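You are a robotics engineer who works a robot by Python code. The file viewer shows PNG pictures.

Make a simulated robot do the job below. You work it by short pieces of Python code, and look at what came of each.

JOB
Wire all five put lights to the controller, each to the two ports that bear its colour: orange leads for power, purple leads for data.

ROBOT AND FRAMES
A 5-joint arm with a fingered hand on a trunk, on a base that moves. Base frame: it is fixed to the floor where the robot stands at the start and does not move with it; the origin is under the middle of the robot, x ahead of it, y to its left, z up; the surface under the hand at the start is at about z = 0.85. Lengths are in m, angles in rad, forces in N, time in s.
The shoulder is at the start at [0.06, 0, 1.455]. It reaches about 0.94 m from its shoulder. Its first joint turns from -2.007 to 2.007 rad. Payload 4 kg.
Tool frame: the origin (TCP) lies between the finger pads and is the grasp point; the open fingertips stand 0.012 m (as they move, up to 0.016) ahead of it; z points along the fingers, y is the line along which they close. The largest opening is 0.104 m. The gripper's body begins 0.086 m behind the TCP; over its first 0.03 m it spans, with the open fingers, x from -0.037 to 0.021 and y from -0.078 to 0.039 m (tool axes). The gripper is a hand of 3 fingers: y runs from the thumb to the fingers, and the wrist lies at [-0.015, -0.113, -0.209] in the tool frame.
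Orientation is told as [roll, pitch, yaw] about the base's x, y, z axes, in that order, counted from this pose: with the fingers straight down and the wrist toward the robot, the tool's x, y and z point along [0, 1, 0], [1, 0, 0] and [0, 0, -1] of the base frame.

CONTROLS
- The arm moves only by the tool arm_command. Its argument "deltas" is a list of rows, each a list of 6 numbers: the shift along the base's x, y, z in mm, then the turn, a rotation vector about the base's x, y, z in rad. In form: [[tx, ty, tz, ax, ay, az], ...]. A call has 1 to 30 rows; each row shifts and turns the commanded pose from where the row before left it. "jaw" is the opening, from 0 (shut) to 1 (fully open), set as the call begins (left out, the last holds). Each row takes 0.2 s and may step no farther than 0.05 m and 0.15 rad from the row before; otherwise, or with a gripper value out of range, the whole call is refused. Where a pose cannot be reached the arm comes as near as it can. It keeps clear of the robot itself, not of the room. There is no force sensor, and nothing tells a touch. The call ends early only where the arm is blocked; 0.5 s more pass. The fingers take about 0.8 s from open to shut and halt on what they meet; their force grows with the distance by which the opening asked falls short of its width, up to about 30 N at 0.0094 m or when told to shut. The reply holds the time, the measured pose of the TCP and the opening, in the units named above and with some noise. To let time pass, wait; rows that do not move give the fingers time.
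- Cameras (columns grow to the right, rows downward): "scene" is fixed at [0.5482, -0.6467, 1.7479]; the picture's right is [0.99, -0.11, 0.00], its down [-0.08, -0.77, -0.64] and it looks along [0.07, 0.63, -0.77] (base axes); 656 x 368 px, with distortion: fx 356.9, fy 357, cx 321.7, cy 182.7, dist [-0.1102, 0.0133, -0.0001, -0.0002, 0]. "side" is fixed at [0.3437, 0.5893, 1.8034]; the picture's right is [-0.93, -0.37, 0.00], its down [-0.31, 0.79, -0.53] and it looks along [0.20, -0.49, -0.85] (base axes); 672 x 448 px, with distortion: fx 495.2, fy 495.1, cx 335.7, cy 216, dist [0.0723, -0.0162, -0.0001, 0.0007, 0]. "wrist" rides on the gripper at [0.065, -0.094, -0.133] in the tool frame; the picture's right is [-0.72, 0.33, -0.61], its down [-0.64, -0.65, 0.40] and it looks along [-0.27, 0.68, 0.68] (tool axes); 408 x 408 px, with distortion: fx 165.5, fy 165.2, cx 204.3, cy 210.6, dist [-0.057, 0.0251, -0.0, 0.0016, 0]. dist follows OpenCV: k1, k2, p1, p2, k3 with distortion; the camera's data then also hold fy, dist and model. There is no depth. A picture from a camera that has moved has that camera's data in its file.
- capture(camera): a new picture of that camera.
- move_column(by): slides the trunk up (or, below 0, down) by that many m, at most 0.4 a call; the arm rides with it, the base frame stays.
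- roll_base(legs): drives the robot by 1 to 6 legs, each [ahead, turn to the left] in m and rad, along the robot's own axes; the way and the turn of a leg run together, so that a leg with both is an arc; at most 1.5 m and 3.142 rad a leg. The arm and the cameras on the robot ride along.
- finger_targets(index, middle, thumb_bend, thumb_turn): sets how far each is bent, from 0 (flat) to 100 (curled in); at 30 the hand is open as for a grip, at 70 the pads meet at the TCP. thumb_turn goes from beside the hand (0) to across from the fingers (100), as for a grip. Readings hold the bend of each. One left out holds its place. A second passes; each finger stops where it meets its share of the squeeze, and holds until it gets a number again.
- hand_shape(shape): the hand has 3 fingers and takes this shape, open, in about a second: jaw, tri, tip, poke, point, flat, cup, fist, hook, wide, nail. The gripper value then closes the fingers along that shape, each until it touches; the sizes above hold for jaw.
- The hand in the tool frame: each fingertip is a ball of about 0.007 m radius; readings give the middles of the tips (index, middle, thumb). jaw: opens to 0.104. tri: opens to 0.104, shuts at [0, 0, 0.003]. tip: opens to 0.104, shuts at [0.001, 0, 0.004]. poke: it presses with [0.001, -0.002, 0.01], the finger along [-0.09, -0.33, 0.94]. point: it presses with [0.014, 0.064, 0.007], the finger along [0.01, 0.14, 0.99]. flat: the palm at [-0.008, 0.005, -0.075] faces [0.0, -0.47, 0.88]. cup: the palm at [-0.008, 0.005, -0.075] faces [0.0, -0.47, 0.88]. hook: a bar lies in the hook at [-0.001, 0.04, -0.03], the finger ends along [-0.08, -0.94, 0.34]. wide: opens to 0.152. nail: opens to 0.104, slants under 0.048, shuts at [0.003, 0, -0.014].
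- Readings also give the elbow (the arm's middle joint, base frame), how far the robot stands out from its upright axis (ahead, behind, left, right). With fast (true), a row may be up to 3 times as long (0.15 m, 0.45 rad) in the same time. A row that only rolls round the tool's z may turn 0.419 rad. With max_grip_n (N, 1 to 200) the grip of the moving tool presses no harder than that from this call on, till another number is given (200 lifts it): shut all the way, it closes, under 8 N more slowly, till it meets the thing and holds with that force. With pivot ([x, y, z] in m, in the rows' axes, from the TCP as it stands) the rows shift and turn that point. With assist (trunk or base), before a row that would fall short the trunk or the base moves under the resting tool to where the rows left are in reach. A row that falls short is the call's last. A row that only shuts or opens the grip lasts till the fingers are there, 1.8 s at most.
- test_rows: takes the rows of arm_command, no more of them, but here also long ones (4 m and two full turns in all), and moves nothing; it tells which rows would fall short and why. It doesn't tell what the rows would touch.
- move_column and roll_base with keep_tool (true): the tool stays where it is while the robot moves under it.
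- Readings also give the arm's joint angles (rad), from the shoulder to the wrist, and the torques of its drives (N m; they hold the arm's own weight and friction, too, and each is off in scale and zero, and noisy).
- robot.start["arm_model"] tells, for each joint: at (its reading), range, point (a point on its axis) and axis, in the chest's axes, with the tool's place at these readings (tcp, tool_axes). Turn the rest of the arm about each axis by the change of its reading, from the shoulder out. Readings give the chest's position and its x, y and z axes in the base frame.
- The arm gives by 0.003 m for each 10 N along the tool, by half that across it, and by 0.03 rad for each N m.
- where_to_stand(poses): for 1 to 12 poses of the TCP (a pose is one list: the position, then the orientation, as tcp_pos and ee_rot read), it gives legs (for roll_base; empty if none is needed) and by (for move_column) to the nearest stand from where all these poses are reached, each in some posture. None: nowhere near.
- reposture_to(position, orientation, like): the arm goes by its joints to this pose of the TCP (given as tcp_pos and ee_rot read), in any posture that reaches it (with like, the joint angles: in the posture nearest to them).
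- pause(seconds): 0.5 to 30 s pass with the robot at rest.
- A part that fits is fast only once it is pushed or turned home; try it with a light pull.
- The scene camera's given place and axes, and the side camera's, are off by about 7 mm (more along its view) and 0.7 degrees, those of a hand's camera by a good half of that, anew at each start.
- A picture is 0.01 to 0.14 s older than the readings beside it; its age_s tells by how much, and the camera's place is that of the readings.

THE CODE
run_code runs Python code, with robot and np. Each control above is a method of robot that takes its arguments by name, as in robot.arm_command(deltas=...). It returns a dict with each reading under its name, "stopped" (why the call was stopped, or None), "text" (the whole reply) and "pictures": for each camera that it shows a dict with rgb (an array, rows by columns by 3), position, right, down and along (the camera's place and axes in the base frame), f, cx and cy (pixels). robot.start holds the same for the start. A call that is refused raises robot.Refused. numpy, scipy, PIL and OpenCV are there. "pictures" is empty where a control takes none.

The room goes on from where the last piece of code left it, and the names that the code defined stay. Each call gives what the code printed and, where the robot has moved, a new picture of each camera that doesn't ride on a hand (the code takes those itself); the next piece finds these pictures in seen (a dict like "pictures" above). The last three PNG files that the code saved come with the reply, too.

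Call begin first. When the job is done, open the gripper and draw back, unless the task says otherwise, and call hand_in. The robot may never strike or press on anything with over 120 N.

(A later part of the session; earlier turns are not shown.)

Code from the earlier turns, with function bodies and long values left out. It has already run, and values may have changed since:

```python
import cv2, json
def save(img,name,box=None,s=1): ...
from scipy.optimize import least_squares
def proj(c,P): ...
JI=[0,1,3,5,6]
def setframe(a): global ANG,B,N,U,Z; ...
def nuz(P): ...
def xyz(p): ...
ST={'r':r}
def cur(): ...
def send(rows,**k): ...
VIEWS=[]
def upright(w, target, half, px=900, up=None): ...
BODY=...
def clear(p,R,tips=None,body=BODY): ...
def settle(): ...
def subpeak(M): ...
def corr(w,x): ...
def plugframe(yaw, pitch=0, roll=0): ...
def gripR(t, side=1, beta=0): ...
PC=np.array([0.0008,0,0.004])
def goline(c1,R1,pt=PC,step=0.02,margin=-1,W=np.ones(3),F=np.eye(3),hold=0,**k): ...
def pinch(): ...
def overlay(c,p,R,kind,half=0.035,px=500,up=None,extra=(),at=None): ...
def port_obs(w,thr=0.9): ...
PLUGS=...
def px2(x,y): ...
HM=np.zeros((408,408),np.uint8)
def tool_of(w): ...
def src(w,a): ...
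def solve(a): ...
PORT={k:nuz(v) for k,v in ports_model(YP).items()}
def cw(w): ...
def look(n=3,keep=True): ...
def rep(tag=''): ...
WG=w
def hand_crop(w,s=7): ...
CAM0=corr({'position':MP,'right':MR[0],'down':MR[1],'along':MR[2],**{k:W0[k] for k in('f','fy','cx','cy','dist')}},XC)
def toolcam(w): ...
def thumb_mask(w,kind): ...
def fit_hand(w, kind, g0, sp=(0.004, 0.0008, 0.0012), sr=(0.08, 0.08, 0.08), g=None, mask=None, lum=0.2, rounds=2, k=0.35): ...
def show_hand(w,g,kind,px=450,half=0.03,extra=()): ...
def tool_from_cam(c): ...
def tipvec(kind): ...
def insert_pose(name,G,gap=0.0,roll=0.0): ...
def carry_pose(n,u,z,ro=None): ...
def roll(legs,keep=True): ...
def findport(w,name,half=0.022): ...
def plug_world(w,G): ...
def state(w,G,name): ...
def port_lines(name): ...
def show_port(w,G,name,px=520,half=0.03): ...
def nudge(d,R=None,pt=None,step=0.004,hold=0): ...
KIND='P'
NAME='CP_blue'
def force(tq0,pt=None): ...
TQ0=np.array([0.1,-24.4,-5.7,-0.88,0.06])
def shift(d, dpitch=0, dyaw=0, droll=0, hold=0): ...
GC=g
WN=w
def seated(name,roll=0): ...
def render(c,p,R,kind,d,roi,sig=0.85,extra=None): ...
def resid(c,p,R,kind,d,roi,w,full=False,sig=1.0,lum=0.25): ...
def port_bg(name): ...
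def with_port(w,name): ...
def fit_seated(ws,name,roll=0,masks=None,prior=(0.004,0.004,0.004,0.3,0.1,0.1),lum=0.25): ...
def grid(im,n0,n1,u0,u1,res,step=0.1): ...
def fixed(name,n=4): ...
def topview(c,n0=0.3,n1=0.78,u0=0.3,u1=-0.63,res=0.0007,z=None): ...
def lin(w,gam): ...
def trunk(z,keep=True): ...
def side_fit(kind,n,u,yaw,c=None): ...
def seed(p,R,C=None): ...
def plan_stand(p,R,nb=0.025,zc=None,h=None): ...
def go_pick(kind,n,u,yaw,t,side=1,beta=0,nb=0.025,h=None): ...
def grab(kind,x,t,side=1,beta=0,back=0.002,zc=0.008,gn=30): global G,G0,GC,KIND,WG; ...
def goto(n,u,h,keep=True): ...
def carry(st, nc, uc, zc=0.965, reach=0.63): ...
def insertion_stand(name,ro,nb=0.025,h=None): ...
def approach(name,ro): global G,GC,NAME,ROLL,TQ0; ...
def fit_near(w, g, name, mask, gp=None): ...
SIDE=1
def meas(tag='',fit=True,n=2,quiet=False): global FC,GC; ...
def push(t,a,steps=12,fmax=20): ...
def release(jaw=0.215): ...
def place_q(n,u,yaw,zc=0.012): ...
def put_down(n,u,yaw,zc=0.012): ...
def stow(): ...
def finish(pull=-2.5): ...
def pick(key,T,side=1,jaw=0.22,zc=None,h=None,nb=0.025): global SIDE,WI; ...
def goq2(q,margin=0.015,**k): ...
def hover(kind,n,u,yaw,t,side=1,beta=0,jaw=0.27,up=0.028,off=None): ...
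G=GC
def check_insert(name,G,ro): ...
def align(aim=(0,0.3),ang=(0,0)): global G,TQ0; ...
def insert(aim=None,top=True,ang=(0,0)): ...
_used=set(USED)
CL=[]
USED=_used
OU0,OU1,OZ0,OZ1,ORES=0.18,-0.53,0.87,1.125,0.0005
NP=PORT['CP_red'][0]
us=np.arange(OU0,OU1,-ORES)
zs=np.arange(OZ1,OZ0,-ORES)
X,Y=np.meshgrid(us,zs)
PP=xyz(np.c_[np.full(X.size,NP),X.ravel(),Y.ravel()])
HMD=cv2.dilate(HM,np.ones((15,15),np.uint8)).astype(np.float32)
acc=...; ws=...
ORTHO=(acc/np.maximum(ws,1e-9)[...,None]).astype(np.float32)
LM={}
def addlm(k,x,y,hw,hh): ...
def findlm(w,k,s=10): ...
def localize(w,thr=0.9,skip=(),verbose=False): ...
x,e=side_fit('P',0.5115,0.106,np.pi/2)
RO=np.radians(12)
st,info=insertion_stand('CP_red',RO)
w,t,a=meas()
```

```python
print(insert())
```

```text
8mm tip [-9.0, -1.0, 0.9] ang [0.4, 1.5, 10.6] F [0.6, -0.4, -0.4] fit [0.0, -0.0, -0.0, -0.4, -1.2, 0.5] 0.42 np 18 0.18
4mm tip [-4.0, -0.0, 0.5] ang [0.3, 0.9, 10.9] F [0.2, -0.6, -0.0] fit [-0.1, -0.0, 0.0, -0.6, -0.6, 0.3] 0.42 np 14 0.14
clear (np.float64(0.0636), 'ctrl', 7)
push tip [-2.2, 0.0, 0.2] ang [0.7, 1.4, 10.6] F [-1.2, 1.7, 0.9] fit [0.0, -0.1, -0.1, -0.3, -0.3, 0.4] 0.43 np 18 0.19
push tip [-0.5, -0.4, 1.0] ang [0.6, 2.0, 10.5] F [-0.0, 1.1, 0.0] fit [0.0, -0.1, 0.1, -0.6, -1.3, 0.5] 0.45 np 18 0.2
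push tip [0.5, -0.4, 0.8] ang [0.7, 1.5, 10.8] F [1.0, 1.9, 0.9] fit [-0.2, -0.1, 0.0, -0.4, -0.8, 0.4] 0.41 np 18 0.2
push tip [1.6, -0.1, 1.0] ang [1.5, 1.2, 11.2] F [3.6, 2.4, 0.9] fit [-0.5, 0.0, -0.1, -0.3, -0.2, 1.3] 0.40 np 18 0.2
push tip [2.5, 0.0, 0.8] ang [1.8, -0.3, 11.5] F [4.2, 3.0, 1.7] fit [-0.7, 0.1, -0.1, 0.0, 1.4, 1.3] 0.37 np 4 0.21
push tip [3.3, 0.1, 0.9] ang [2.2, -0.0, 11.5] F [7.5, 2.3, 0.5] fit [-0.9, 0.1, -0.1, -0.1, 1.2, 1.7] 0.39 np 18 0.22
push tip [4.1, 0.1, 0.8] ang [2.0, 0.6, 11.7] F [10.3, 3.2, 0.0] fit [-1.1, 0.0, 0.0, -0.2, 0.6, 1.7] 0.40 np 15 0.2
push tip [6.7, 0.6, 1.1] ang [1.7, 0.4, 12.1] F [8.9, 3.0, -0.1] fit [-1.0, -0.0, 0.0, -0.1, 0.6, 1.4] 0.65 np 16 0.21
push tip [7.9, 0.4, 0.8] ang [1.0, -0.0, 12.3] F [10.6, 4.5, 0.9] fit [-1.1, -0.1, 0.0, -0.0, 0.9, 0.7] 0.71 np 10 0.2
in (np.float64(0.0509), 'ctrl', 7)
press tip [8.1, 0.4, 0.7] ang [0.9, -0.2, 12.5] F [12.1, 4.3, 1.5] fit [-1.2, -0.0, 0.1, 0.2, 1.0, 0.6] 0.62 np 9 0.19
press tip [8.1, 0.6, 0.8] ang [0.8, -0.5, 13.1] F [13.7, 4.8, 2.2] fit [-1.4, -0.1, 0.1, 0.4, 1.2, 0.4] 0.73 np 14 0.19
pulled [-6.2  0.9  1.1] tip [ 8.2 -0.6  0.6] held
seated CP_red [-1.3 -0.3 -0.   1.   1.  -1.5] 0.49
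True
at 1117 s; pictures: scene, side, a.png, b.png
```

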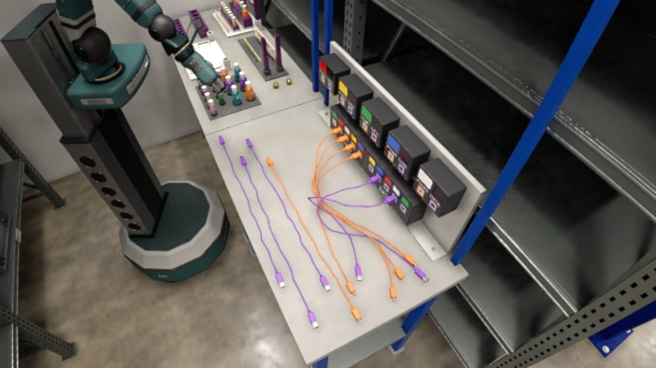

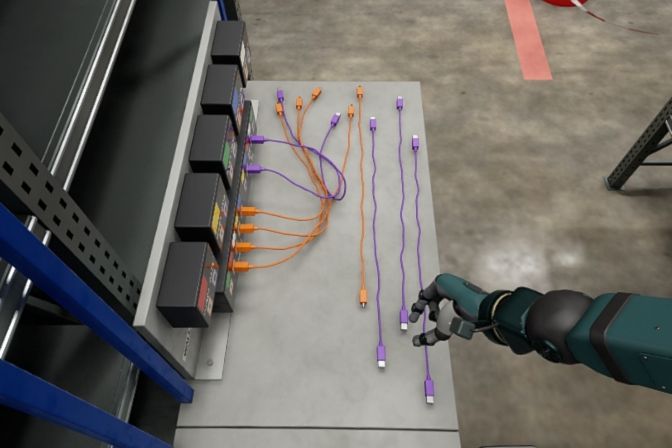

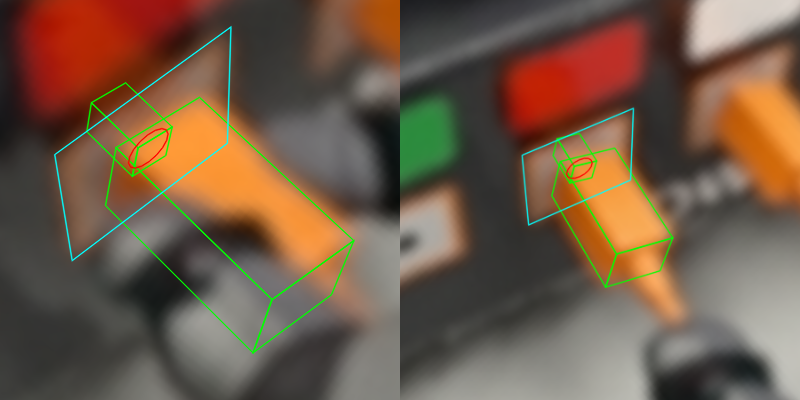

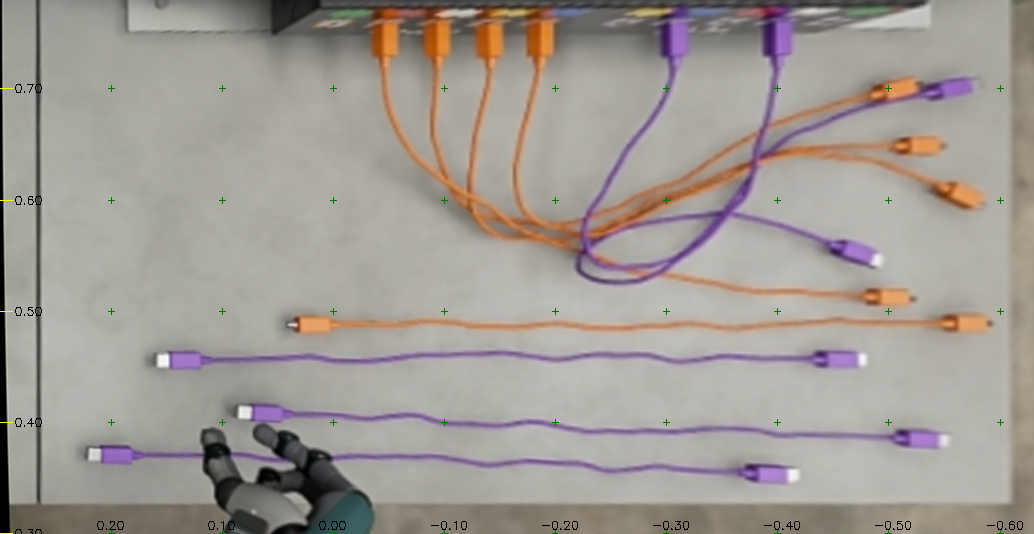

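```python
x,e=side_fit('P',0.489,0.0187,np.pi/2); print(x,e); PLUGS['o7L']=('P',x[0],x[1],np.degrees(x[2]))
pick('o7L',np.radians(52),jaw=0.2,zc=0.0075)
RO=np.radians(12); st,info=insertion_stand('CP_green',RO); assert info['reach']<0.682
goline(xyz([0.49,0.04,0.93]),cur()[1])
carry(st,0.47,0.02,zc=0.96)
approach('CP_green',RO); w,t,a=meas(); check_insert(NAME,GC,RO)
save(show_port(w,GC,NAME,400,0.04),'b.png')
```

```text
[0.4882 0.0205 1.5792] 0.3507999191966811
stand [ 0.025 -0.503  0.45 ] {'psi': np.float64(46.8), 'd': np.float64(0.434), 'reach': np.float64(0.492)}
base [ 0.033 -0.504  0.488]
hover fit [0.4883 0.0189] 88.8 0.28
down [-0.4 -0.4  1.1] dtq [-0.6 -0.3  0.3  0.1  0. ] rot err [0.6 0.6 1.7]
closed pinch [0.4856 0.0157 0.8601] w 0.0111 tips [0.0015, 0.0115, 0.0038] [-0.0001, -0.0121, 0.0025] tq [ -0.91 -20.27  -2.78  -1.07   0.09]
closed fit [-1.8 -0.2] 4.8 0.38
G0 vs pinch [ 2.7 -0.3 -2.6]
lifted pinch [0.4842 0.0163 0.8897] w 0.0111 tips [0.0015, 0.0115, 0.0038] [0.0009, -0.0135, 0.0023] tq [ -0.47 -20.14  -2.95  -1.14   0.09]
lift fit [ 0.3 -0.2 -0.2 -1.   0.4 -3.6] 0.48
insert stand [ 0.025  0.472 -0.45 ] {'psi': np.float64(-36.0), 'd': np.float64(0.569), 'reach': np.float64(0.587)} (np.float64(0.0175), 'ctrl', 8)
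carry -0.028 -0.004 0.02
base [ 0.022  0.477 -0.458] t 1222.8
 tip [-24.2, 0.7, 1.0] ang [-0.0, 1.9, 10.6] F [1.0, -0.6, -0.4] fit [0.9, -1.0, 0.7, 0.2, -1.9, 0.5] 0.40 np 18 0.14
final q [ 0.1619  1.1553  1.2538 -0.1392  1.3746] err 0.0 [ 2.1 -0.1  0.1] clear (np.float64(0.0476), 'ctrl', 5) cam n [0.6679 0.0883 1.0877]
at 1230 s; pictures: scene, side, a.png, b.png
```

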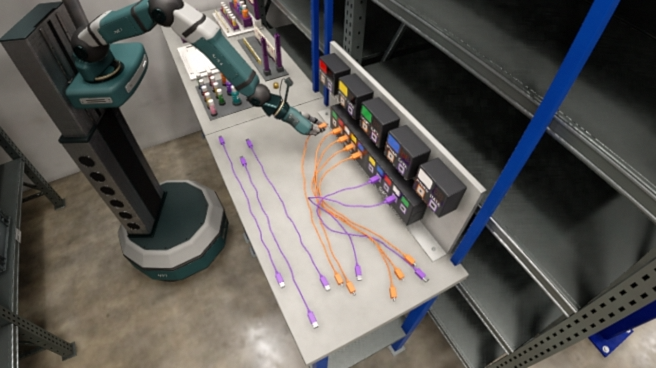

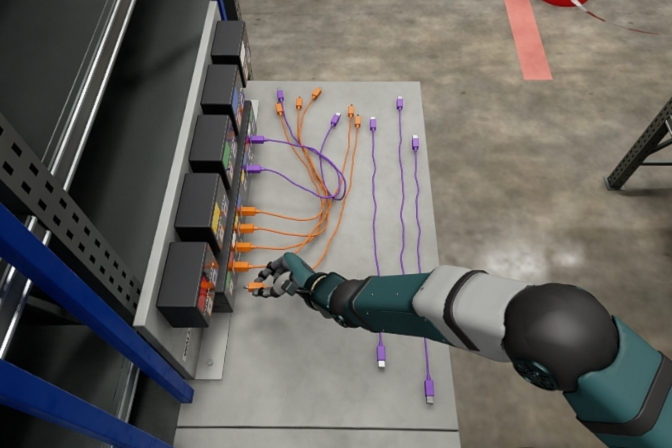

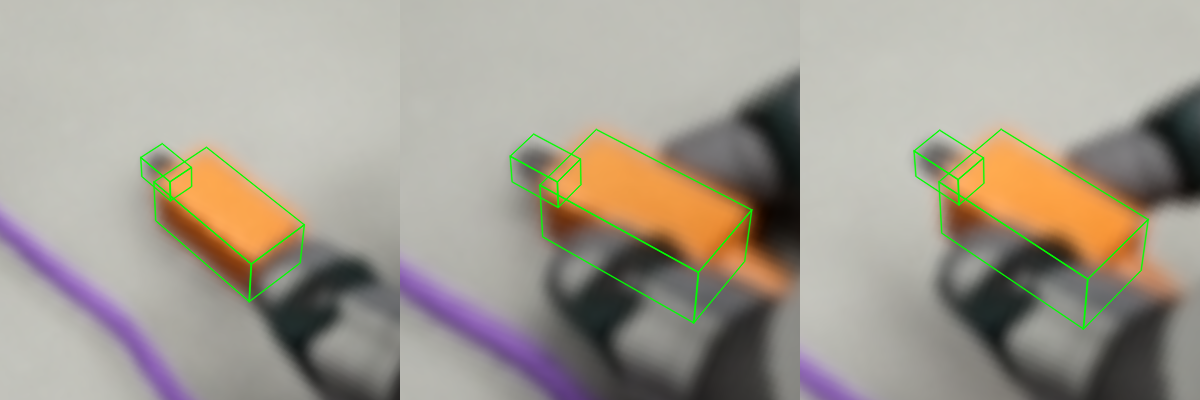

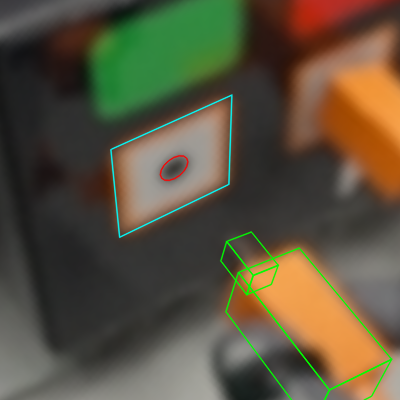

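```python
print(insert())
```

```text
8mm tip [-8.8, 0.1, 0.5] ang [0.5, 0.5, 12.7] F [1.0, -1.3, -0.7] fit [-0.1, -0.0, 0.0, -0.1, -0.2, 0.4] 0.33 np 14 0.17
4mm tip [-4.7, -0.0, 1.0] ang [0.7, 0.3, 12.7] F [1.2, -1.2, -0.5] fit [-0.0, -0.1, 0.1, -0.1, 0.0, 0.5] 0.34 np 13 0.13
adj tip [-3.7, -0.3, -0.1] ang [1.2, 0.7, 12.6] F [-1.9, -0.0, 1.3] fit [-0.1, -0.1, 0.1, -0.5, -0.6, 1.1] 0.33 np 11 0.13
clear (np.float64(0.0654), 'ctrl', 5)
push tip [-1.8, -0.4, 0.0] ang [1.8, 1.8, 12.0] F [-2.3, 1.3, 1.6] fit [-0.0, -0.1, 0.0, -0.6, -0.9, 0.7] 0.37 np 10 0.13
push tip [0.4, -0.6, -0.4] ang [-1.7, 0.5, 12.2] F [2.7, -0.7, -1.7] fit [-0.6, 0.6, -0.6, -0.5, -0.4, -3.0] 0.34 np 9 0.13
push tip [1.3, -0.5, 0.4] ang [-0.4, 2.2, 12.3] F [2.6, 1.3, 0.1] fit [-1.0, 0.2, -0.2, -0.6, -1.7, -1.4] 0.40 np 9 0.12
push tip [2.4, -0.4, -0.0] ang [-0.5, 1.1, 13.5] F [5.4, 0.2, -0.2] fit [-1.2, 0.3, -0.3, 0.3, -0.6, -1.5] 0.36 np 9 0.12
push tip [2.8, -0.1, 0.3] ang [0.9, 0.0, 13.4] F [7.4, 1.2, 0.9] fit [-1.8, 0.5, -0.4, 0.3, 0.7, -0.4] 0.37 np 5 0.14
push tip [3.8, -0.3, 0.4] ang [1.1, -0.5, 13.3] F [11.5, 0.1, -0.9] fit [-2.1, 0.5, -0.4, 0.1, 1.4, -0.4] 0.37 np 9 0.13
push tip [4.0, -0.0, 0.2] ang [1.3, -0.2, 12.8] F [12.3, 1.3, -0.4] fit [-2.5, 0.5, -0.4, -0.5, 1.2, -0.2] 0.35 np 9 0.13
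push tip [7.5, 0.0, 0.2] ang [1.0, -0.0, 13.5] F [9.3, 1.8, 0.1] fit [-2.3, 0.5, -0.5, -0.3, 1.0, -0.2] 0.50 np 6 0.15
in (np.float64(0.0509), 'ctrl', 5)
press tip [7.6, -0.1, 0.0] ang [0.7, -0.9, 13.5] F [11.5, 1.3, -0.7] fit [-2.4, 0.5, -0.4, -0.2, 1.7, -0.7] 0.47 np 6 0.16
press tip [7.7, 0.2, 0.2] ang [1.4, -1.7, 13.7] F [12.7, 1.4, -0.1] fit [-2.7, 0.5, -0.6, -0.1, 2.7, -0.3] 0.50 np 6 0.17
pulled [-3.1 -0.6  1.4] tip [ 8.5 -0.9 -0.5] held
seated CP_green [-1.2 -0.2 -0.1  2.5  0.1 -1.8] 0.44
True
at 1258 s; pictures: scene, side, a.png, b.png
```

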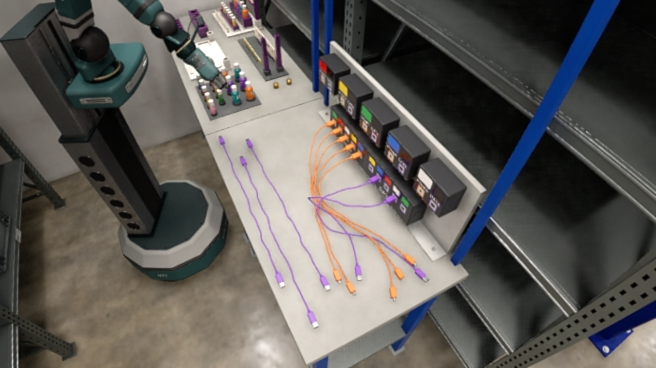

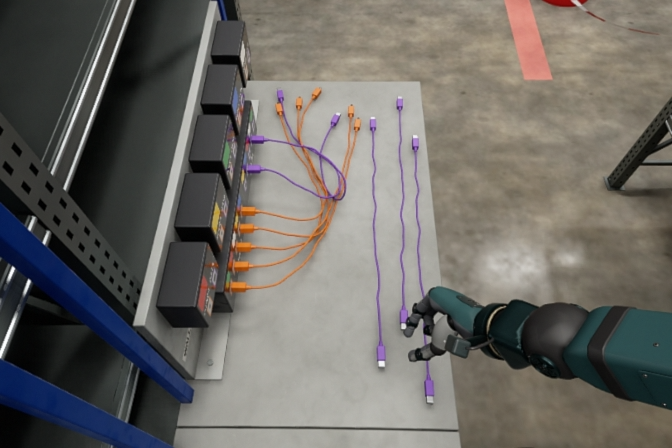

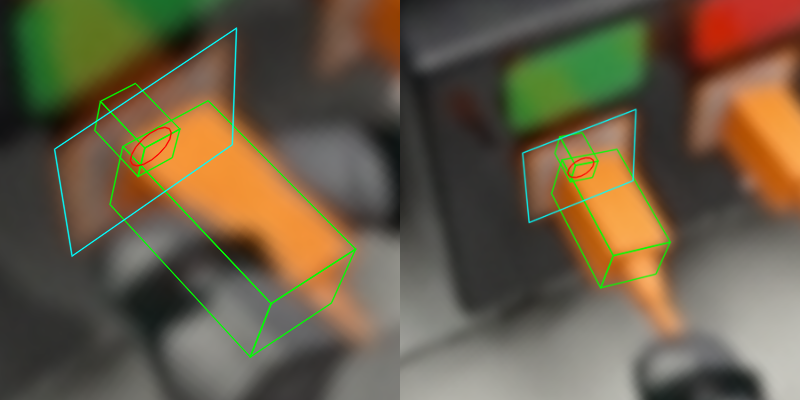

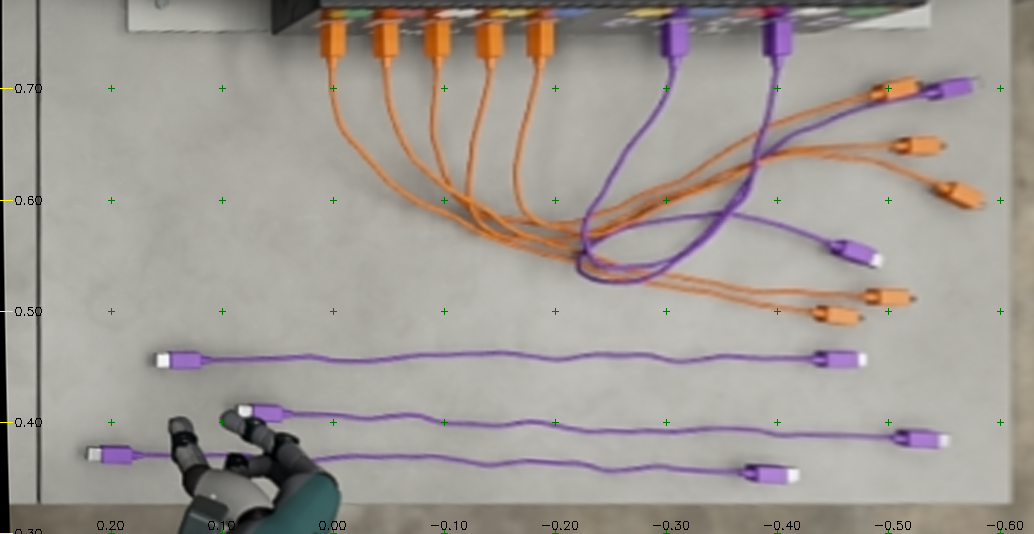

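```python
ims=[]
for t_,bk in ((57,0.002),(57,0.006),(45,0.005)):
    Rg=gripR(np.radians(t_),-1).T; g=(PC+Rg@np.array([bk,0,-0.0025]),Rg)
    ims.append(overlay(toolcam(WG),g[0],g[1],'D',0.04,420,up=g[1][:,2]))
    print(t_,Rg.T@(CAM0['position']-g[0]))
save(np.hstack(ims),'a.png')
```

```text
57 [-0.1558 -0.0992  0.0201]
57 [-0.1598 -0.0992  0.0201]
45 [-0.1518 -0.0992  0.0517]
at 1258 s; pictures: a.png
```

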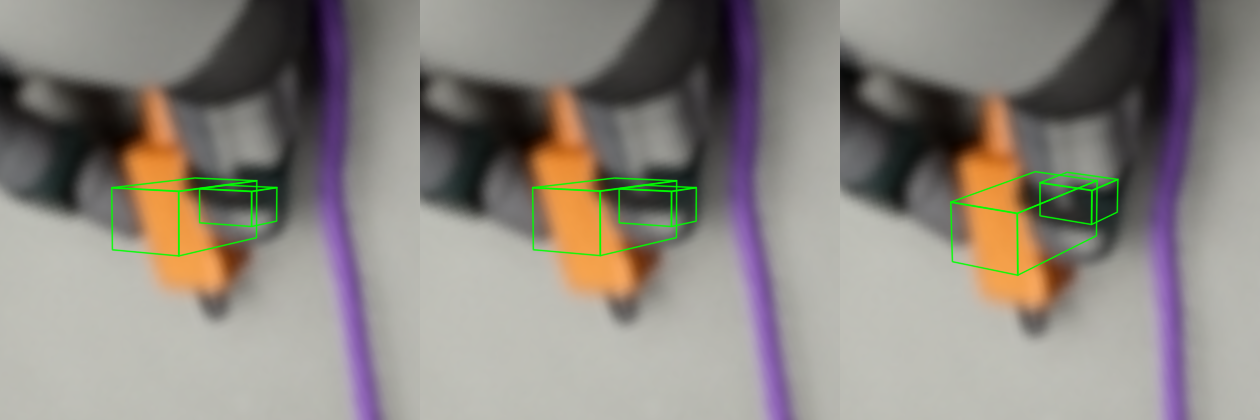

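```python
x,e=side_fit('D',0.456,0.133,np.pi/2); print(x,e); PLUGS['p8L']=('D',x[0],x[1],np.degrees(x[2]))
pick('p8L',np.radians(57),jaw=0.22,zc=0.0072)
st,info=insertion_stand('CD_green',0); assert info['reach']<0.682
goline(xyz([0.47,0.12,0.93]),cur()[1]); goline(xyz([0.50,0.0,0.985]),cur()[1])
carry(st,0.52,-0.12,zc=0.985)
approach('CD_green',0); w,t,a=meas(); check_insert(NAME,GC,0)
save(show_port(w,GC,NAME,400,0.04),'b.png')
```

```text
[0.4564 0.1347 1.5671] 0.34746488438734846
stand [ 0.025 -0.371  0.45 ] {'psi': np.float64(47.8), 'd': np.float64(0.392), 'reach': np.float64(0.463)}
base [ 0.018 -0.37   0.413]
hover fit [0.458  0.1336] 90.5 0.29
down [-0.3 -0.7  1.9] dtq [ 0.2  1.6  1.2  0.5 -0.1] rot err [-0.6 -0.2 -1. ]
closed pinch [0.4573 0.1305 0.8594] w 0.0107 tips [0.0007, 0.0101, 0.0037] [0.0014, -0.0149, 0.0039] tq [ -0.24 -19.2   -2.08  -0.82   0.09]
closed fit [-0.5  1.2] 1.0 0.36
G0 vs pinch [ 4.6  0.2 -2.4]
lifted pinch [0.4569 0.1318 0.8897] w 0.0109 tips [0.0011, 0.0105, 0.0039] [0.0014, -0.0149, 0.0039] tq [ -0.3  -18.84  -2.79  -1.09   0.02]
lift fit [-0.  -0.1 -0.   0.3 -0.  -0.5] 0.45
insert stand [ 0.025  0.197 -0.45 ] {'psi': np.float64(-43.8), 'd': np.float64(0.63), 'reach': np.float64(0.654)} (np.float64(0.0203), 'ctrl', 10)
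carry -0.12 -0.12 -0.12
base [ 0.024  0.197 -0.452] t 1352.8
 tip [-23.3, -1.2, 0.1] ang [-2.3, 1.1, -1.8] F [2.4, -1.0, -1.0] fit [0.4, -0.0, -0.0, -1.5, -1.1, -1.4] 0.75 np 10 0.17
final q [ 0.2996  1.4146  0.8152 -0.1762  1.1858] err 0.0 [-0.2  0.2 -0.7] clear (np.float64(0.0517), 'ctrl', 7) cam n [ 0.6586 -0.2848  1.0631]
at 1359 s; pictures: scene, side, a.png, b.png
```

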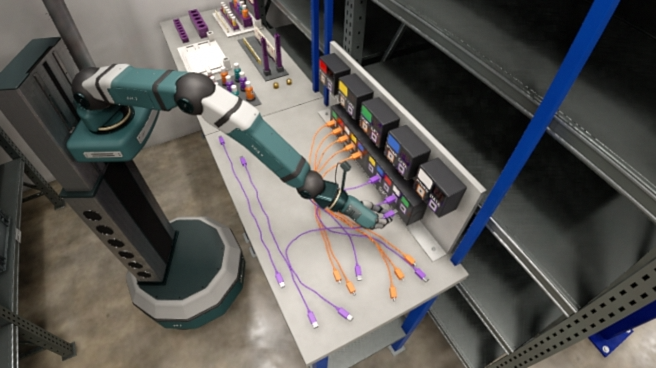

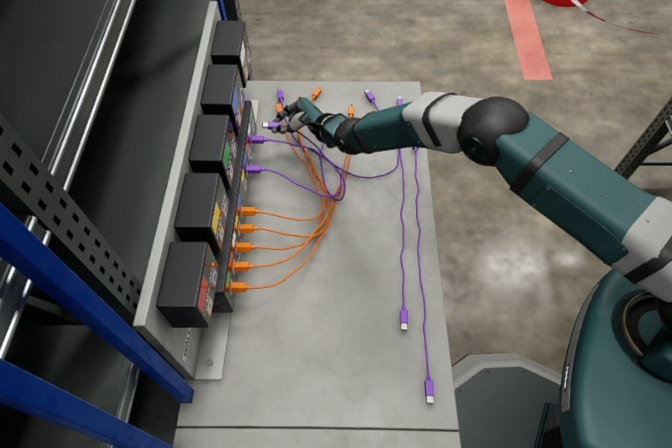

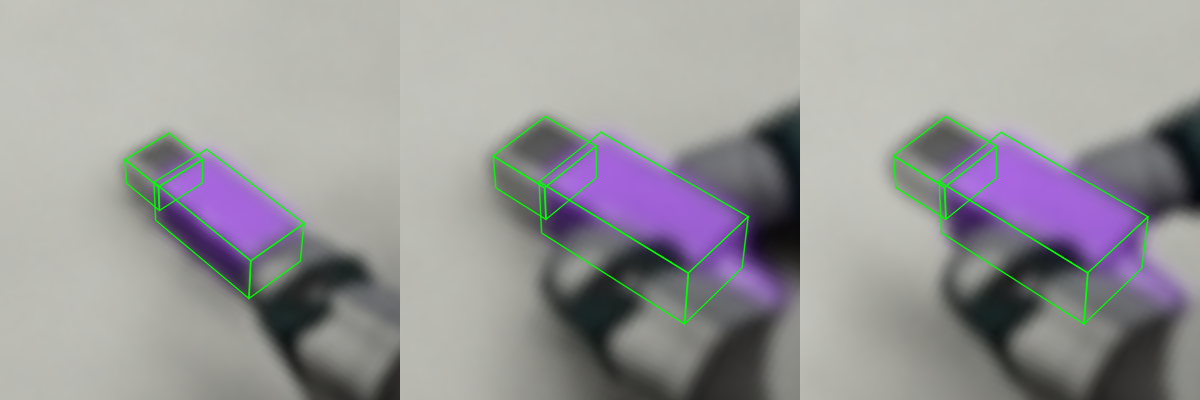

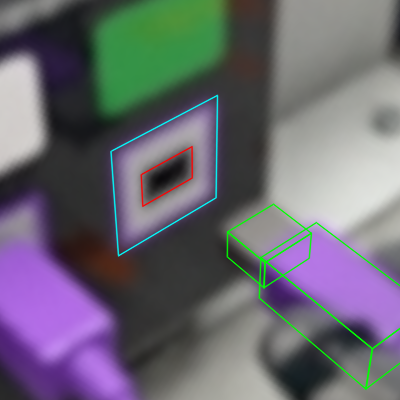

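```python
print(insert())
```

```text
8mm tip [-8.3, -1.7, 0.2] ang [-1.3, 0.2, -1.6] F [3.6, -2.4, -1.6] fit [-0.0, -0.0, -0.0, -1.1, -0.7, 0.2] 0.65 np 8 0.12
4mm tip [-4.6, -0.5, -0.2] ang [-1.0, 0.4, -1.6] F [0.2, 1.0, 0.7] fit [-0.1, 0.0, -0.0, -1.1, -0.9, 0.5] 0.61 np 8 0.1
clear (np.float64(0.0709), 'ctrl', 7)
push tip [-2.4, -0.6, -0.4] ang [-0.9, 0.5, -2.0] F [-0.0, 0.0, -0.1] fit [-0.1, -0.0, -0.0, -0.5, -0.1, 0.0] 0.55 np 8 0.1
push tip [-0.9, -0.8, -0.7] ang [-0.5, -0.2, -2.2] F [1.6, -1.3, -1.1] fit [-0.3, 0.0, -0.1, -0.7, 0.7, 0.3] 0.54 np 8 0.11
push tip [-0.1, -0.9, -0.8] ang [-1.2, -0.4, -1.5] F [-0.7, 3.0, 1.8] fit [-0.8, -0.1, 0.0, 0.0, 0.9, -0.4] 0.54 np 8 0.1
push tip [1.0, -1.2, -0.6] ang [-0.6, -1.0, -1.7] F [1.0, 3.9, 1.6] fit [-1.1, -0.1, 0.0, -0.3, 1.5, 0.2] 0.54 np 8 0.09
push tip [1.3, -1.2, -0.7] ang [-0.7, -0.7, -1.5] F [7.6, 0.7, -1.5] fit [-1.2, -0.2, 0.1, -0.1, 1.1, 0.1] 0.50 np 8 0.09
push tip [3.4, -1.6, -0.9] ang [-1.0, -1.0, -1.6] F [9.1, 0.4, -1.9] fit [-1.4, -0.3, 0.1, -0.4, 1.5, -0.3] 0.50 np 8 0.11
code8:11: RuntimeWarning: overflow encountered in cast
  uv=proj(w,P).reshape(X.shape+(2,)).astype(np.float32)
push tip [4.3, -1.6, -0.8] ang [-0.3, -1.6, -1.3] F [8.2, 2.5, -0.4] fit [-1.8, -0.2, 0.1, -0.1, 2.1, 0.3] 0.43 np 8 0.09
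push tip [4.5, -1.6, -0.9] ang [0.0, -2.3, -1.5] F [12.0, 2.3, -0.7] fit [-2.3, -0.1, 0.0, -0.4, 2.8, 0.7] 0.45 np 8 0.11
push tip [5.2, -1.6, -1.0] ang [-0.2, -2.1, -1.5] F [16.4, 1.4, -2.5] fit [-2.1, -0.0, -0.0, -0.4, 2.5, 0.4] 0.45 np 8 0.11
push tip [5.4, -1.5, -0.7] ang [0.2, -1.4, -1.6] F [20.4, -1.5, -4.1] fit [-2.9, -0.0, -0.1, -0.3, 1.5, 0.6] 0.49 np 8 0.11
stuck (np.float64(0.0579), 'ctrl', 7)
False
at 1373 s; pictures: scene, side, a.png
```

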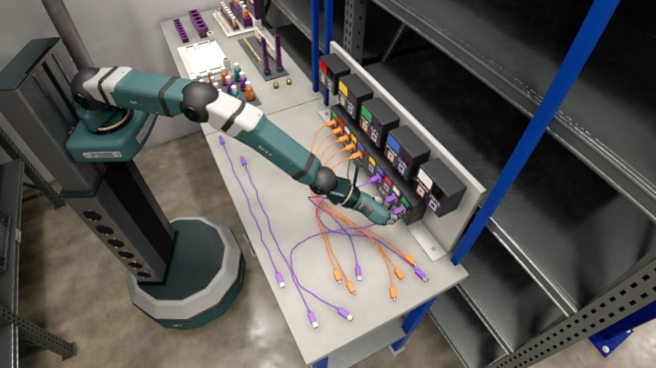

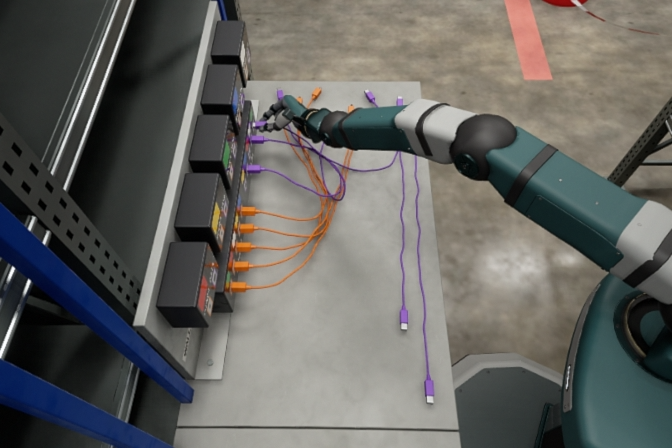

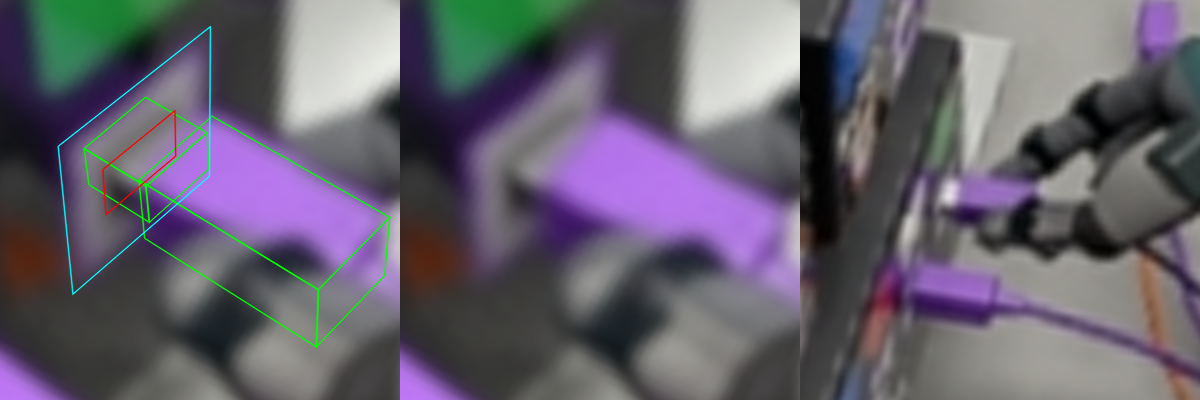

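```python
for d in ([0,0.5,1.5],[0.5,0.7,0.7],[0.7,-1.2,0],[0.7,0.5,-0.7]):
    shift(d); w,t,a=meas('wig')
    if t[0]>8.5: break
save(show_port(w,GC,NAME,400,0.025),'a.png')
```

```text
wig tip [5.4, -1.4, -0.6] ang [-0.0, -1.6, -1.6] F [21.6, -0.3, -3.1] fit [-3.0, -0.0, -0.1, -0.3, 1.8, 0.4] 0.43 np 8 0.1
wig tip [5.4, -1.1, -0.2] ang [0.5, -1.9, -1.5] F [16.5, 3.0, 0.5] fit [-3.2, 0.0, -0.1, -0.3, 2.0, 0.8] 0.40 np 8 0.1
wig tip [5.5, -1.4, -0.5] ang [-0.0, -2.2, -1.9] F [21.1, 0.7, -1.5] fit [-3.3, 0.0, -0.2, -0.7, 2.3, 0.3] 0.48 np 8 0.1
wig tip [5.6, -1.3, -0.5] ang [0.1, -2.2, -1.8] F [19.4, 1.4, -0.5] fit [-3.3, 0.0, -0.2, -0.6, 2.4, 0.4] 0.42 np 8 0.11
at 1376 s; pictures: scene, side, a.png
```

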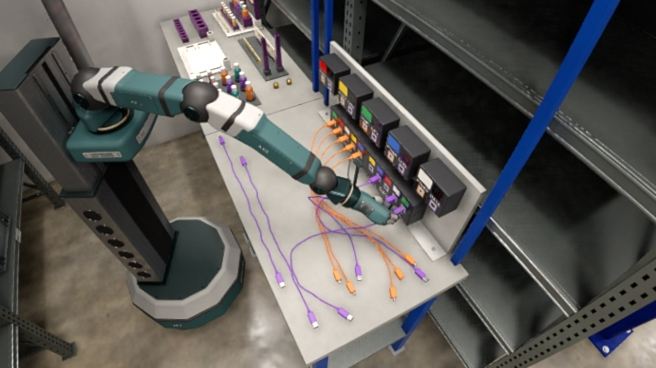

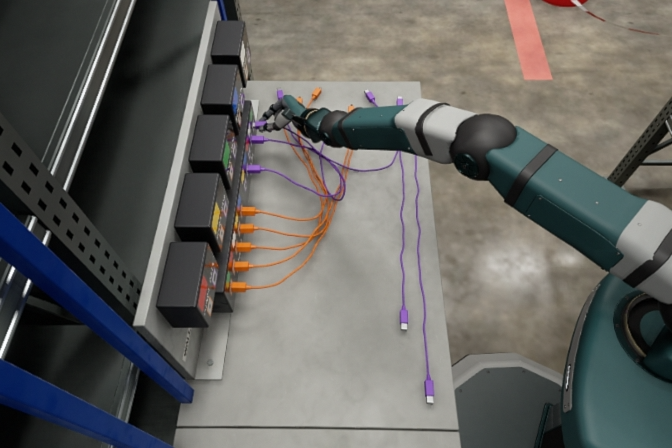

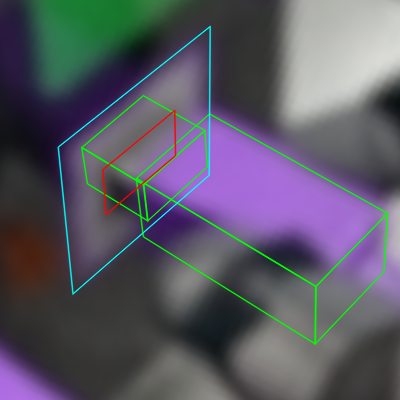

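```python
for i in range(6):
    shift([-2.5,0,0]); w,t,a=meas('unload')
    if FC[0]<4: break
shift([0,0,0],droll=3.0,dpitch=1.0); w,t,a=meas('roll')
G=GC
for i in range(7):
    shift([2,0,0.3]); w,t,a=meas('push')
    if t[0]>8.5 or FC[0]>20: break
save(show_port(w,GC,NAME,400,0.025),'a.png')
```

```text
unload tip [5.6, -1.1, -0.4] ang [0.2, -2.0, -1.4] F [18.0, 1.6, -1.9] fit [-3.0, -0.1, -0.1, -0.1, 2.2, 0.5] 0.47 np 8 0.11
unload tip [5.5, -1.2, -0.4] ang [-0.1, -2.1, -1.4] F [10.9, 2.9, -0.4] fit [-2.6, -0.1, -0.0, -0.1, 2.6, 0.4] 0.43 np 8 0.11
unload tip [5.7, -1.4, -0.4] ang [-0.4, -1.6, -1.4] F [9.8, 0.2, -3.1] fit [-2.0, -0.3, 0.1, 0.1, 2.3, 0.1] 0.50 np 8 0.12
unload tip [5.7, -1.2, -0.2] ang [-0.2, -1.2, -1.4] F [0.3, 4.1, 0.4] fit [-1.5, -0.3, 0.1, 0.1, 1.8, 0.3] 0.43 np 8 0.11
roll tip [5.6, -1.2, -0.6] ang [-0.9, -2.0, 0.5] F [2.2, -0.7, -3.8] fit [-1.4, -0.2, 0.1, -0.5, 3.2, 0.8] 0.40 np 8 0.09
push tip [5.5, -1.3, -0.9] ang [-0.3, -2.4, -0.2] F [4.9, 1.6, -1.9] fit [-0.7, 0.1, -0.1, -0.7, 0.5, 0.6] 0.42 np 8 0.1
push tip [5.4, -1.3, -0.6] ang [-0.3, -2.4, -0.0] F [7.7, 1.1, -1.5] fit [-1.2, 0.2, -0.2, -0.7, 0.4, 0.6] 0.42 np 8 0.11
push tip [5.5, -1.3, -0.5] ang [-0.5, -2.9, -0.1] F [11.5, 0.9, -1.1] fit [-1.6, 0.3, -0.3, -0.8, 0.9, 0.3] 0.45 np 8 0.1
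push tip [5.6, -1.3, -0.6] ang [-0.3, -3.3, 0.1] F [12.3, 2.3, 0.7] fit [-2.0, 0.3, -0.3, -0.7, 1.3, 0.5] 0.40 np 8 0.1
push tip [5.7, -1.3, -0.5] ang [-0.1, -2.7, 0.1] F [14.0, 3.7, 1.0] fit [-2.3, 0.3, -0.4, -0.8, 0.6, 0.7] 0.42 np 8 0.1
push tip [5.8, -0.8, -0.2] ang [0.3, -2.8, 1.0] F [18.6, 2.7, 1.0] fit [-3.1, 0.5, -0.5, -0.2, 0.6, 1.1] 0.41 np 8 0.09
push tip [5.9, -0.7, -0.4] ang [0.1, -4.0, 0.7] F [22.1, 1.2, 0.2] fit [-4.1, 0.6, -0.7, -0.6, 1.8, 0.7] 0.44 np 8 0.11
at 1388 s; pictures: scene, side, a.png
```

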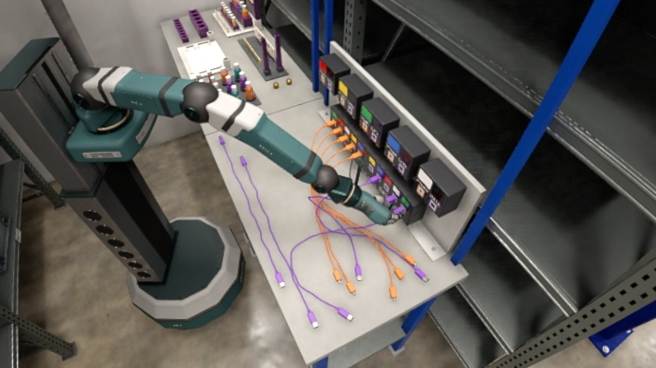

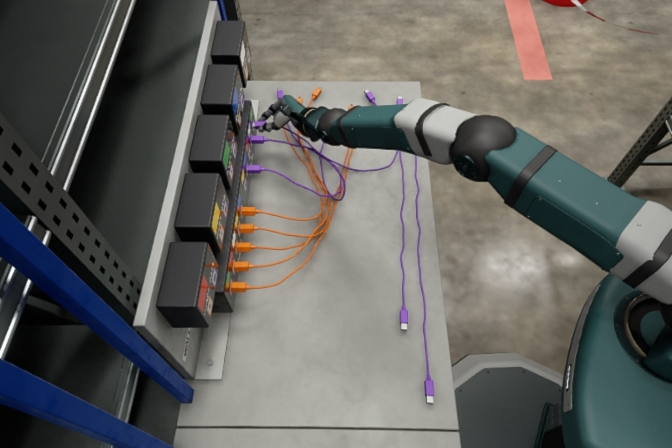

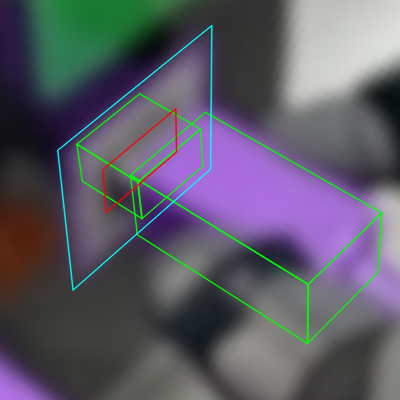

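```python
for i in range(8):
    shift([-3,0,0]); w,t,a=meas('unload',quiet=True)
    if FC[0]<4: break
print(t,a,FC)
for d in [[0,0,-1.2]]*4+[[0,0,1.2]]*2+[[0,1.2,0]]*2+[[0,-1.2,0]]*4+[[0,1.2,0]]*2:
    shift(d); w,t,a=meas(str(d))
```

```text
[ 5.9622 -0.7842  0.0952] [-0.4158 -1.8717  0.2791] [ 2.0536  1.8798 -1.2156]
[0, 0, -1.2] tip [6.1, -1.0, -0.4] ang [-0.5, -2.3, 0.3] F [3.0, 0.7, -3.4] fit [-1.9, 0.2, -0.2, -0.6, 0.3, 0.4] 0.40 np 8 0.11
[0, 0, -1.2] tip [6.2, -1.1, -0.5] ang [-0.8, -2.3, 0.2] F [3.8, 0.3, -4.6] fit [-1.9, 0.2, -0.2, -0.7, 0.2, 0.2] 0.41 np 8 0.11
[0, 0, -1.2] tip [6.1, -1.2, -0.6] ang [-0.8, -2.3, 0.2] F [5.0, -1.3, -6.4] fit [-1.9, 0.2, -0.2, -0.7, 0.2, 0.2] 0.42 np 8 0.12
[0, 0, -1.2] tip [6.1, -1.1, -0.6] ang [-0.6, -2.1, 0.1] F [4.2, -1.1, -7.8] fit [-1.8, 0.1, -0.2, -0.8, 0.1, 0.4] 0.41 np 8 0.12
[0, 0, 1.2] tip [6.2, -1.1, -0.5] ang [-0.7, -2.0, 0.2] F [4.9, -2.0, -7.0] fit [-1.8, 0.2, -0.2, -0.7, -0.0, 0.3] 0.44 np 8 0.12
[0, 0, 1.2] tip [6.2, -1.0, -0.2] ang [-0.5, -1.6, 0.2] F [0.9, 1.1, -3.6] fit [-2.1, 0.3, -0.3, -0.8, -0.4, 0.4] 0.45 np 8 0.09
[0, 1.2, 0] tip [6.1, -0.9, 0.0] ang [-0.8, -1.4, 0.4] F [0.9, 1.9, -4.3] fit [-2.1, 0.2, -0.3, -0.6, -0.6, 0.1] 0.44 np 8 0.09
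[0, 1.2, 0] tip [6.1, -0.7, 0.1] ang [-0.7, -1.3, 0.2] F [0.7, 2.7, -4.1] fit [-2.0, 0.2, -0.3, -0.8, -0.6, 0.2] 0.45 np 8 0.09
[0, -1.2, 0] tip [6.1, -0.7, 0.0] ang [-0.7, -1.3, 0.2] F [1.7, 2.1, -4.6] fit [-2.0, 0.2, -0.3, -0.7, -0.6, 0.2] 0.45 np 8 0.09
[0, -1.2, 0] tip [6.1, -0.9, -0.1] ang [-0.6, -1.6, 0.1] F [-1.4, 3.2, -1.7] fit [-2.1, 0.3, -0.3, -0.9, -0.4, 0.4] 0.46 np 8 0.1
[0, -1.2, 0] tip [6.2, -1.1, -0.3] ang [-0.6, -1.8, 0.3] F [0.7, 0.5, -3.4] fit [-2.0, 0.3, -0.3, -0.7, -0.3, 0.4] 0.44 np 8 0.09
[0, -1.2, 0] tip [6.3, -1.2, -0.2] ang [-0.3, -1.5, 0.3] F [2.0, -2.4, -3.7] fit [-2.1, 0.5, -0.4, -0.8, -0.6, 0.6] 0.45 np 8 0.09
[0, 1.2, 0] tip [6.2, -1.2, -0.3] ang [-0.6, -1.6, 0.2] F [2.1, -1.7, -5.6] fit [-2.0, 0.4, -0.3, -0.7, -0.4, 0.4] 0.41 np 8 0.09
[0, 1.2, 0] tip [6.1, -0.9, 0.0] ang [-0.6, -1.5, 0.3] F [1.3, -0.4, -4.9] fit [-2.1, 0.4, -0.3, -0.7, -0.5, 0.4] 0.45 np 8 0.1
at 1405 s; pictures: scene, side
```

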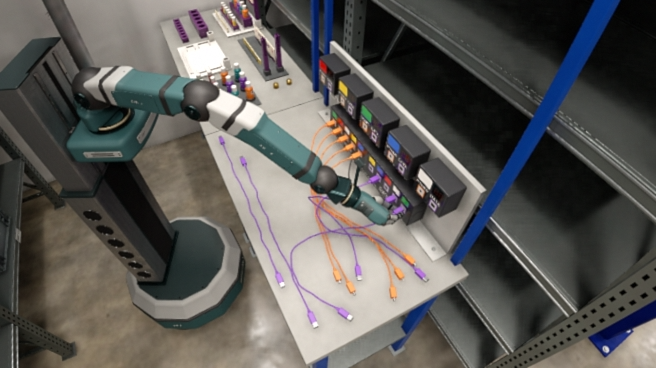

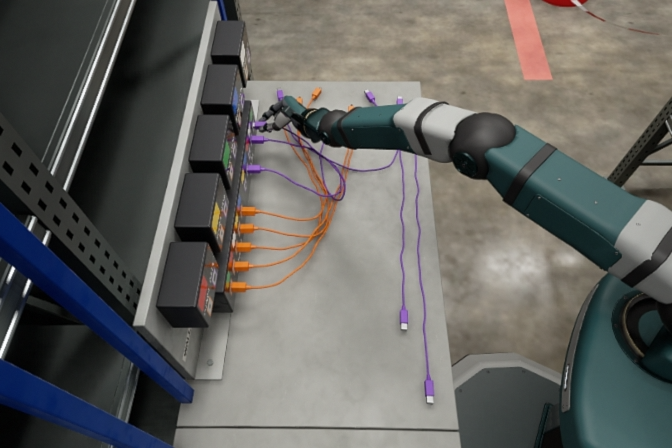

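```python
def regrip(ahead=-0.001):
    global G,GC,TQ0
    w,t,a=meas('before',quiet=True); pw,Rw=plug_world(w,GC); pw=xyz(np.array([nuz(pw)[0],PORT[NAME][1],PORT[NAME][2]]))
    send([[0]*6]*4,jaw=0.2); w=localize(look(2,False),skip=(NAME,))[0]; pt,Rt=tool_from_cam(w)
    d=nuz(pw+ahead*N-(pt+Rt@PC))*1000; print('regrip shift',d.round(1)); nudge(d,pt=PC); settle()
    w=localize(look(2,False),skip=(NAME,))[0]; pt,Rt=tool_from_cam(w); print('left',(nuz(pw+ahead*N-(pt+Rt@PC))*1000).round(1))
    TQ0=np.array(ST['r']['joint torques'])[JI]
    G=(Rt.T@(pw-pt),Rt.T@plugframe(0,0,np.radians(a[2]) if KIND=='P' else 0)); GC=G
    send([[0]*6]*3,jaw=0.0,max_grip_n=30); return meas('regripped')
w,t,a=regrip()
for i in range(9):
    shift([2,0,0]); w,t,a=meas('push')
    if t[0]>8.5 or FC[0]>21: break
save(show_port(w,GC,NAME,400,0.025),'a.png')
```

```text
regrip shift [ 0.4 -0.3 -0.5]
left [ 0.4 -0.3 -0.4]
regripped tip [6.2, -0.6, -0.7] ang [1.3, -2.6, 0.2] F [0.4, -1.0, -0.9] fit [0.1, -0.9, 0.6, 0.2, 2.6, 1.3] 0.49 np 8 0.11
push tip [6.2, -0.9, -0.8] ang [0.8, -2.9, -0.1] F [3.8, 0.1, -0.4] fit [-0.2, -0.8, 0.5, -0.2, 2.8, 0.8] 0.44 np 8 0.11
push tip [6.2, -0.8, -0.6] ang [1.0, -2.3, -0.1] F [3.0, 2.6, 1.8] fit [-0.7, -0.8, 0.5, -0.4, 2.2, 1.0] 0.46 np 8 0.12
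push tip [6.3, -0.9, -0.8] ang [0.7, -2.7, 0.1] F [10.8, -1.0, -0.2] fit [-1.3, -0.6, 0.4, -0.2, 2.6, 0.6] 0.44 np 8 0.11
push tip [6.4, -0.8, -0.6] ang [0.9, -2.5, 0.2] F [12.6, -0.0, 0.4] fit [-1.6, -0.6, 0.4, -0.1, 2.4, 0.8] 0.46 np 8 0.11
push tip [6.5, -0.9, -0.6] ang [0.7, -2.8, 0.2] F [17.4, -1.9, 0.5] fit [-2.2, -0.5, 0.2, 0.3, 2.6, 0.3] 0.40 np 8 0.11
push tip [6.3, -0.7, -0.0] ang [0.3, -2.7, 0.1] F [21.0, -3.0, -0.3] fit [-3.5, -0.3, 0.1, 0.1, 2.5, -0.0] 0.34 np 8 0.11
at 1417 s; pictures: scene, side, a.png
```

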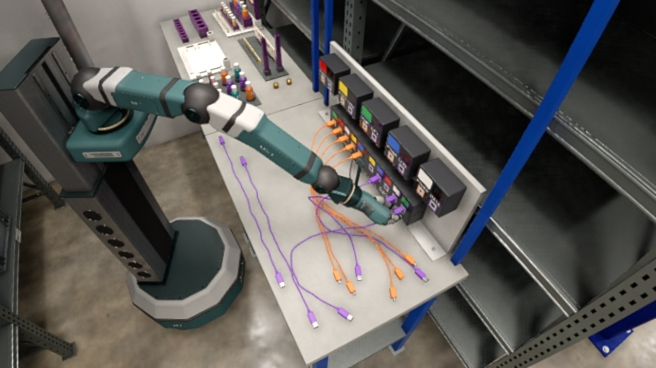

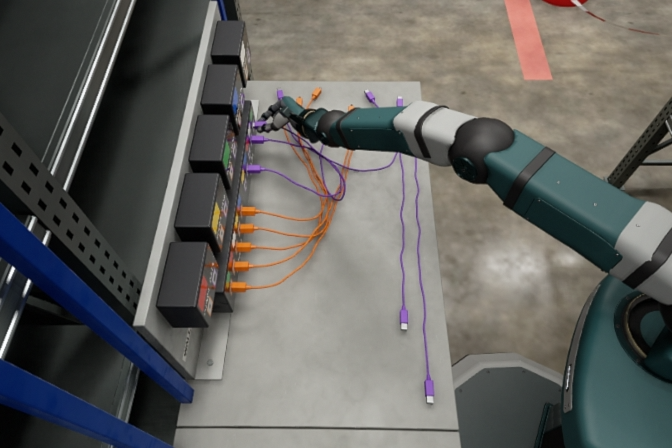

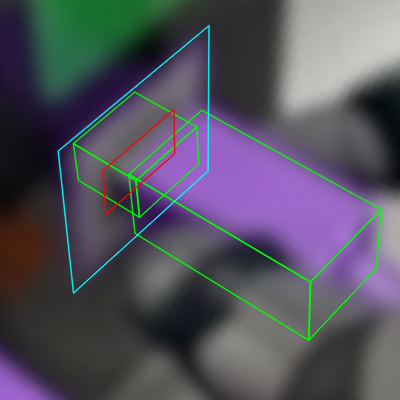

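```python
for i in range(7):
    shift([1.5,float(np.clip(-0.2*FC[1],-0.7,0.7)),float(np.clip(-0.2*FC[2],-0.7,0.7))]); w,t,a=meas('push'); 
    if t[0]>8.5 or FC[0]>29 or (G[1].T@(GC[0]-G[0]))[0]<-0.007: break
rep()
save(np.hstack([show_port(w,GC,NAME,400,0.025),upright(fixed('side',4),pinch(),0.05,400)]),'a.png')
```

```text
push tip [6.4, -0.3, 0.2] ang [0.6, -2.4, 0.0] F [22.0, -1.4, -0.7] fit [-4.3, -0.3, 0.0, -0.0, 2.3, 0.2] 0.38 np 8 0.1
push tip [6.2, -0.1, 0.6] ang [0.6, -2.3, 0.1] F [24.9, -3.0, -1.7] fit [-4.8, -0.3, 0.0, -0.0, 2.2, 0.2] 0.34 np 8 0.1
push tip [6.2, 0.0, 0.6] ang [0.5, -2.6, -0.0] F [25.1, -1.4, -1.4] fit [-6.0, -0.2, -0.1, -0.4, 2.6, 0.2] 0.40 np 8 0.12
push tip [6.3, 0.2, 0.6] ang [0.7, -3.0, 0.2] F [27.6, -2.4, -2.0] fit [-6.9, -0.1, -0.1, -0.1, 3.0, 0.3] 0.40 np 8 0.11
push tip [6.3, 0.2, 0.5] ang [0.4, -3.6, 0.3] F [26.5, -2.1, -1.0] fit [-8.1, 0.0, -0.3, -0.1, 3.6, -0.0] 0.39 np 8 0.1
 pinch [ 0.7349 -0.3833  0.9264] w 0.0092 tips [0.0007, 0.0113, 0.0041] [-0.0061, -0.0093, 0.0014] tq [-13.51 -30.76 -12.15  -3.36   0.34]
at 1421 s; pictures: scene, side, a.png
```

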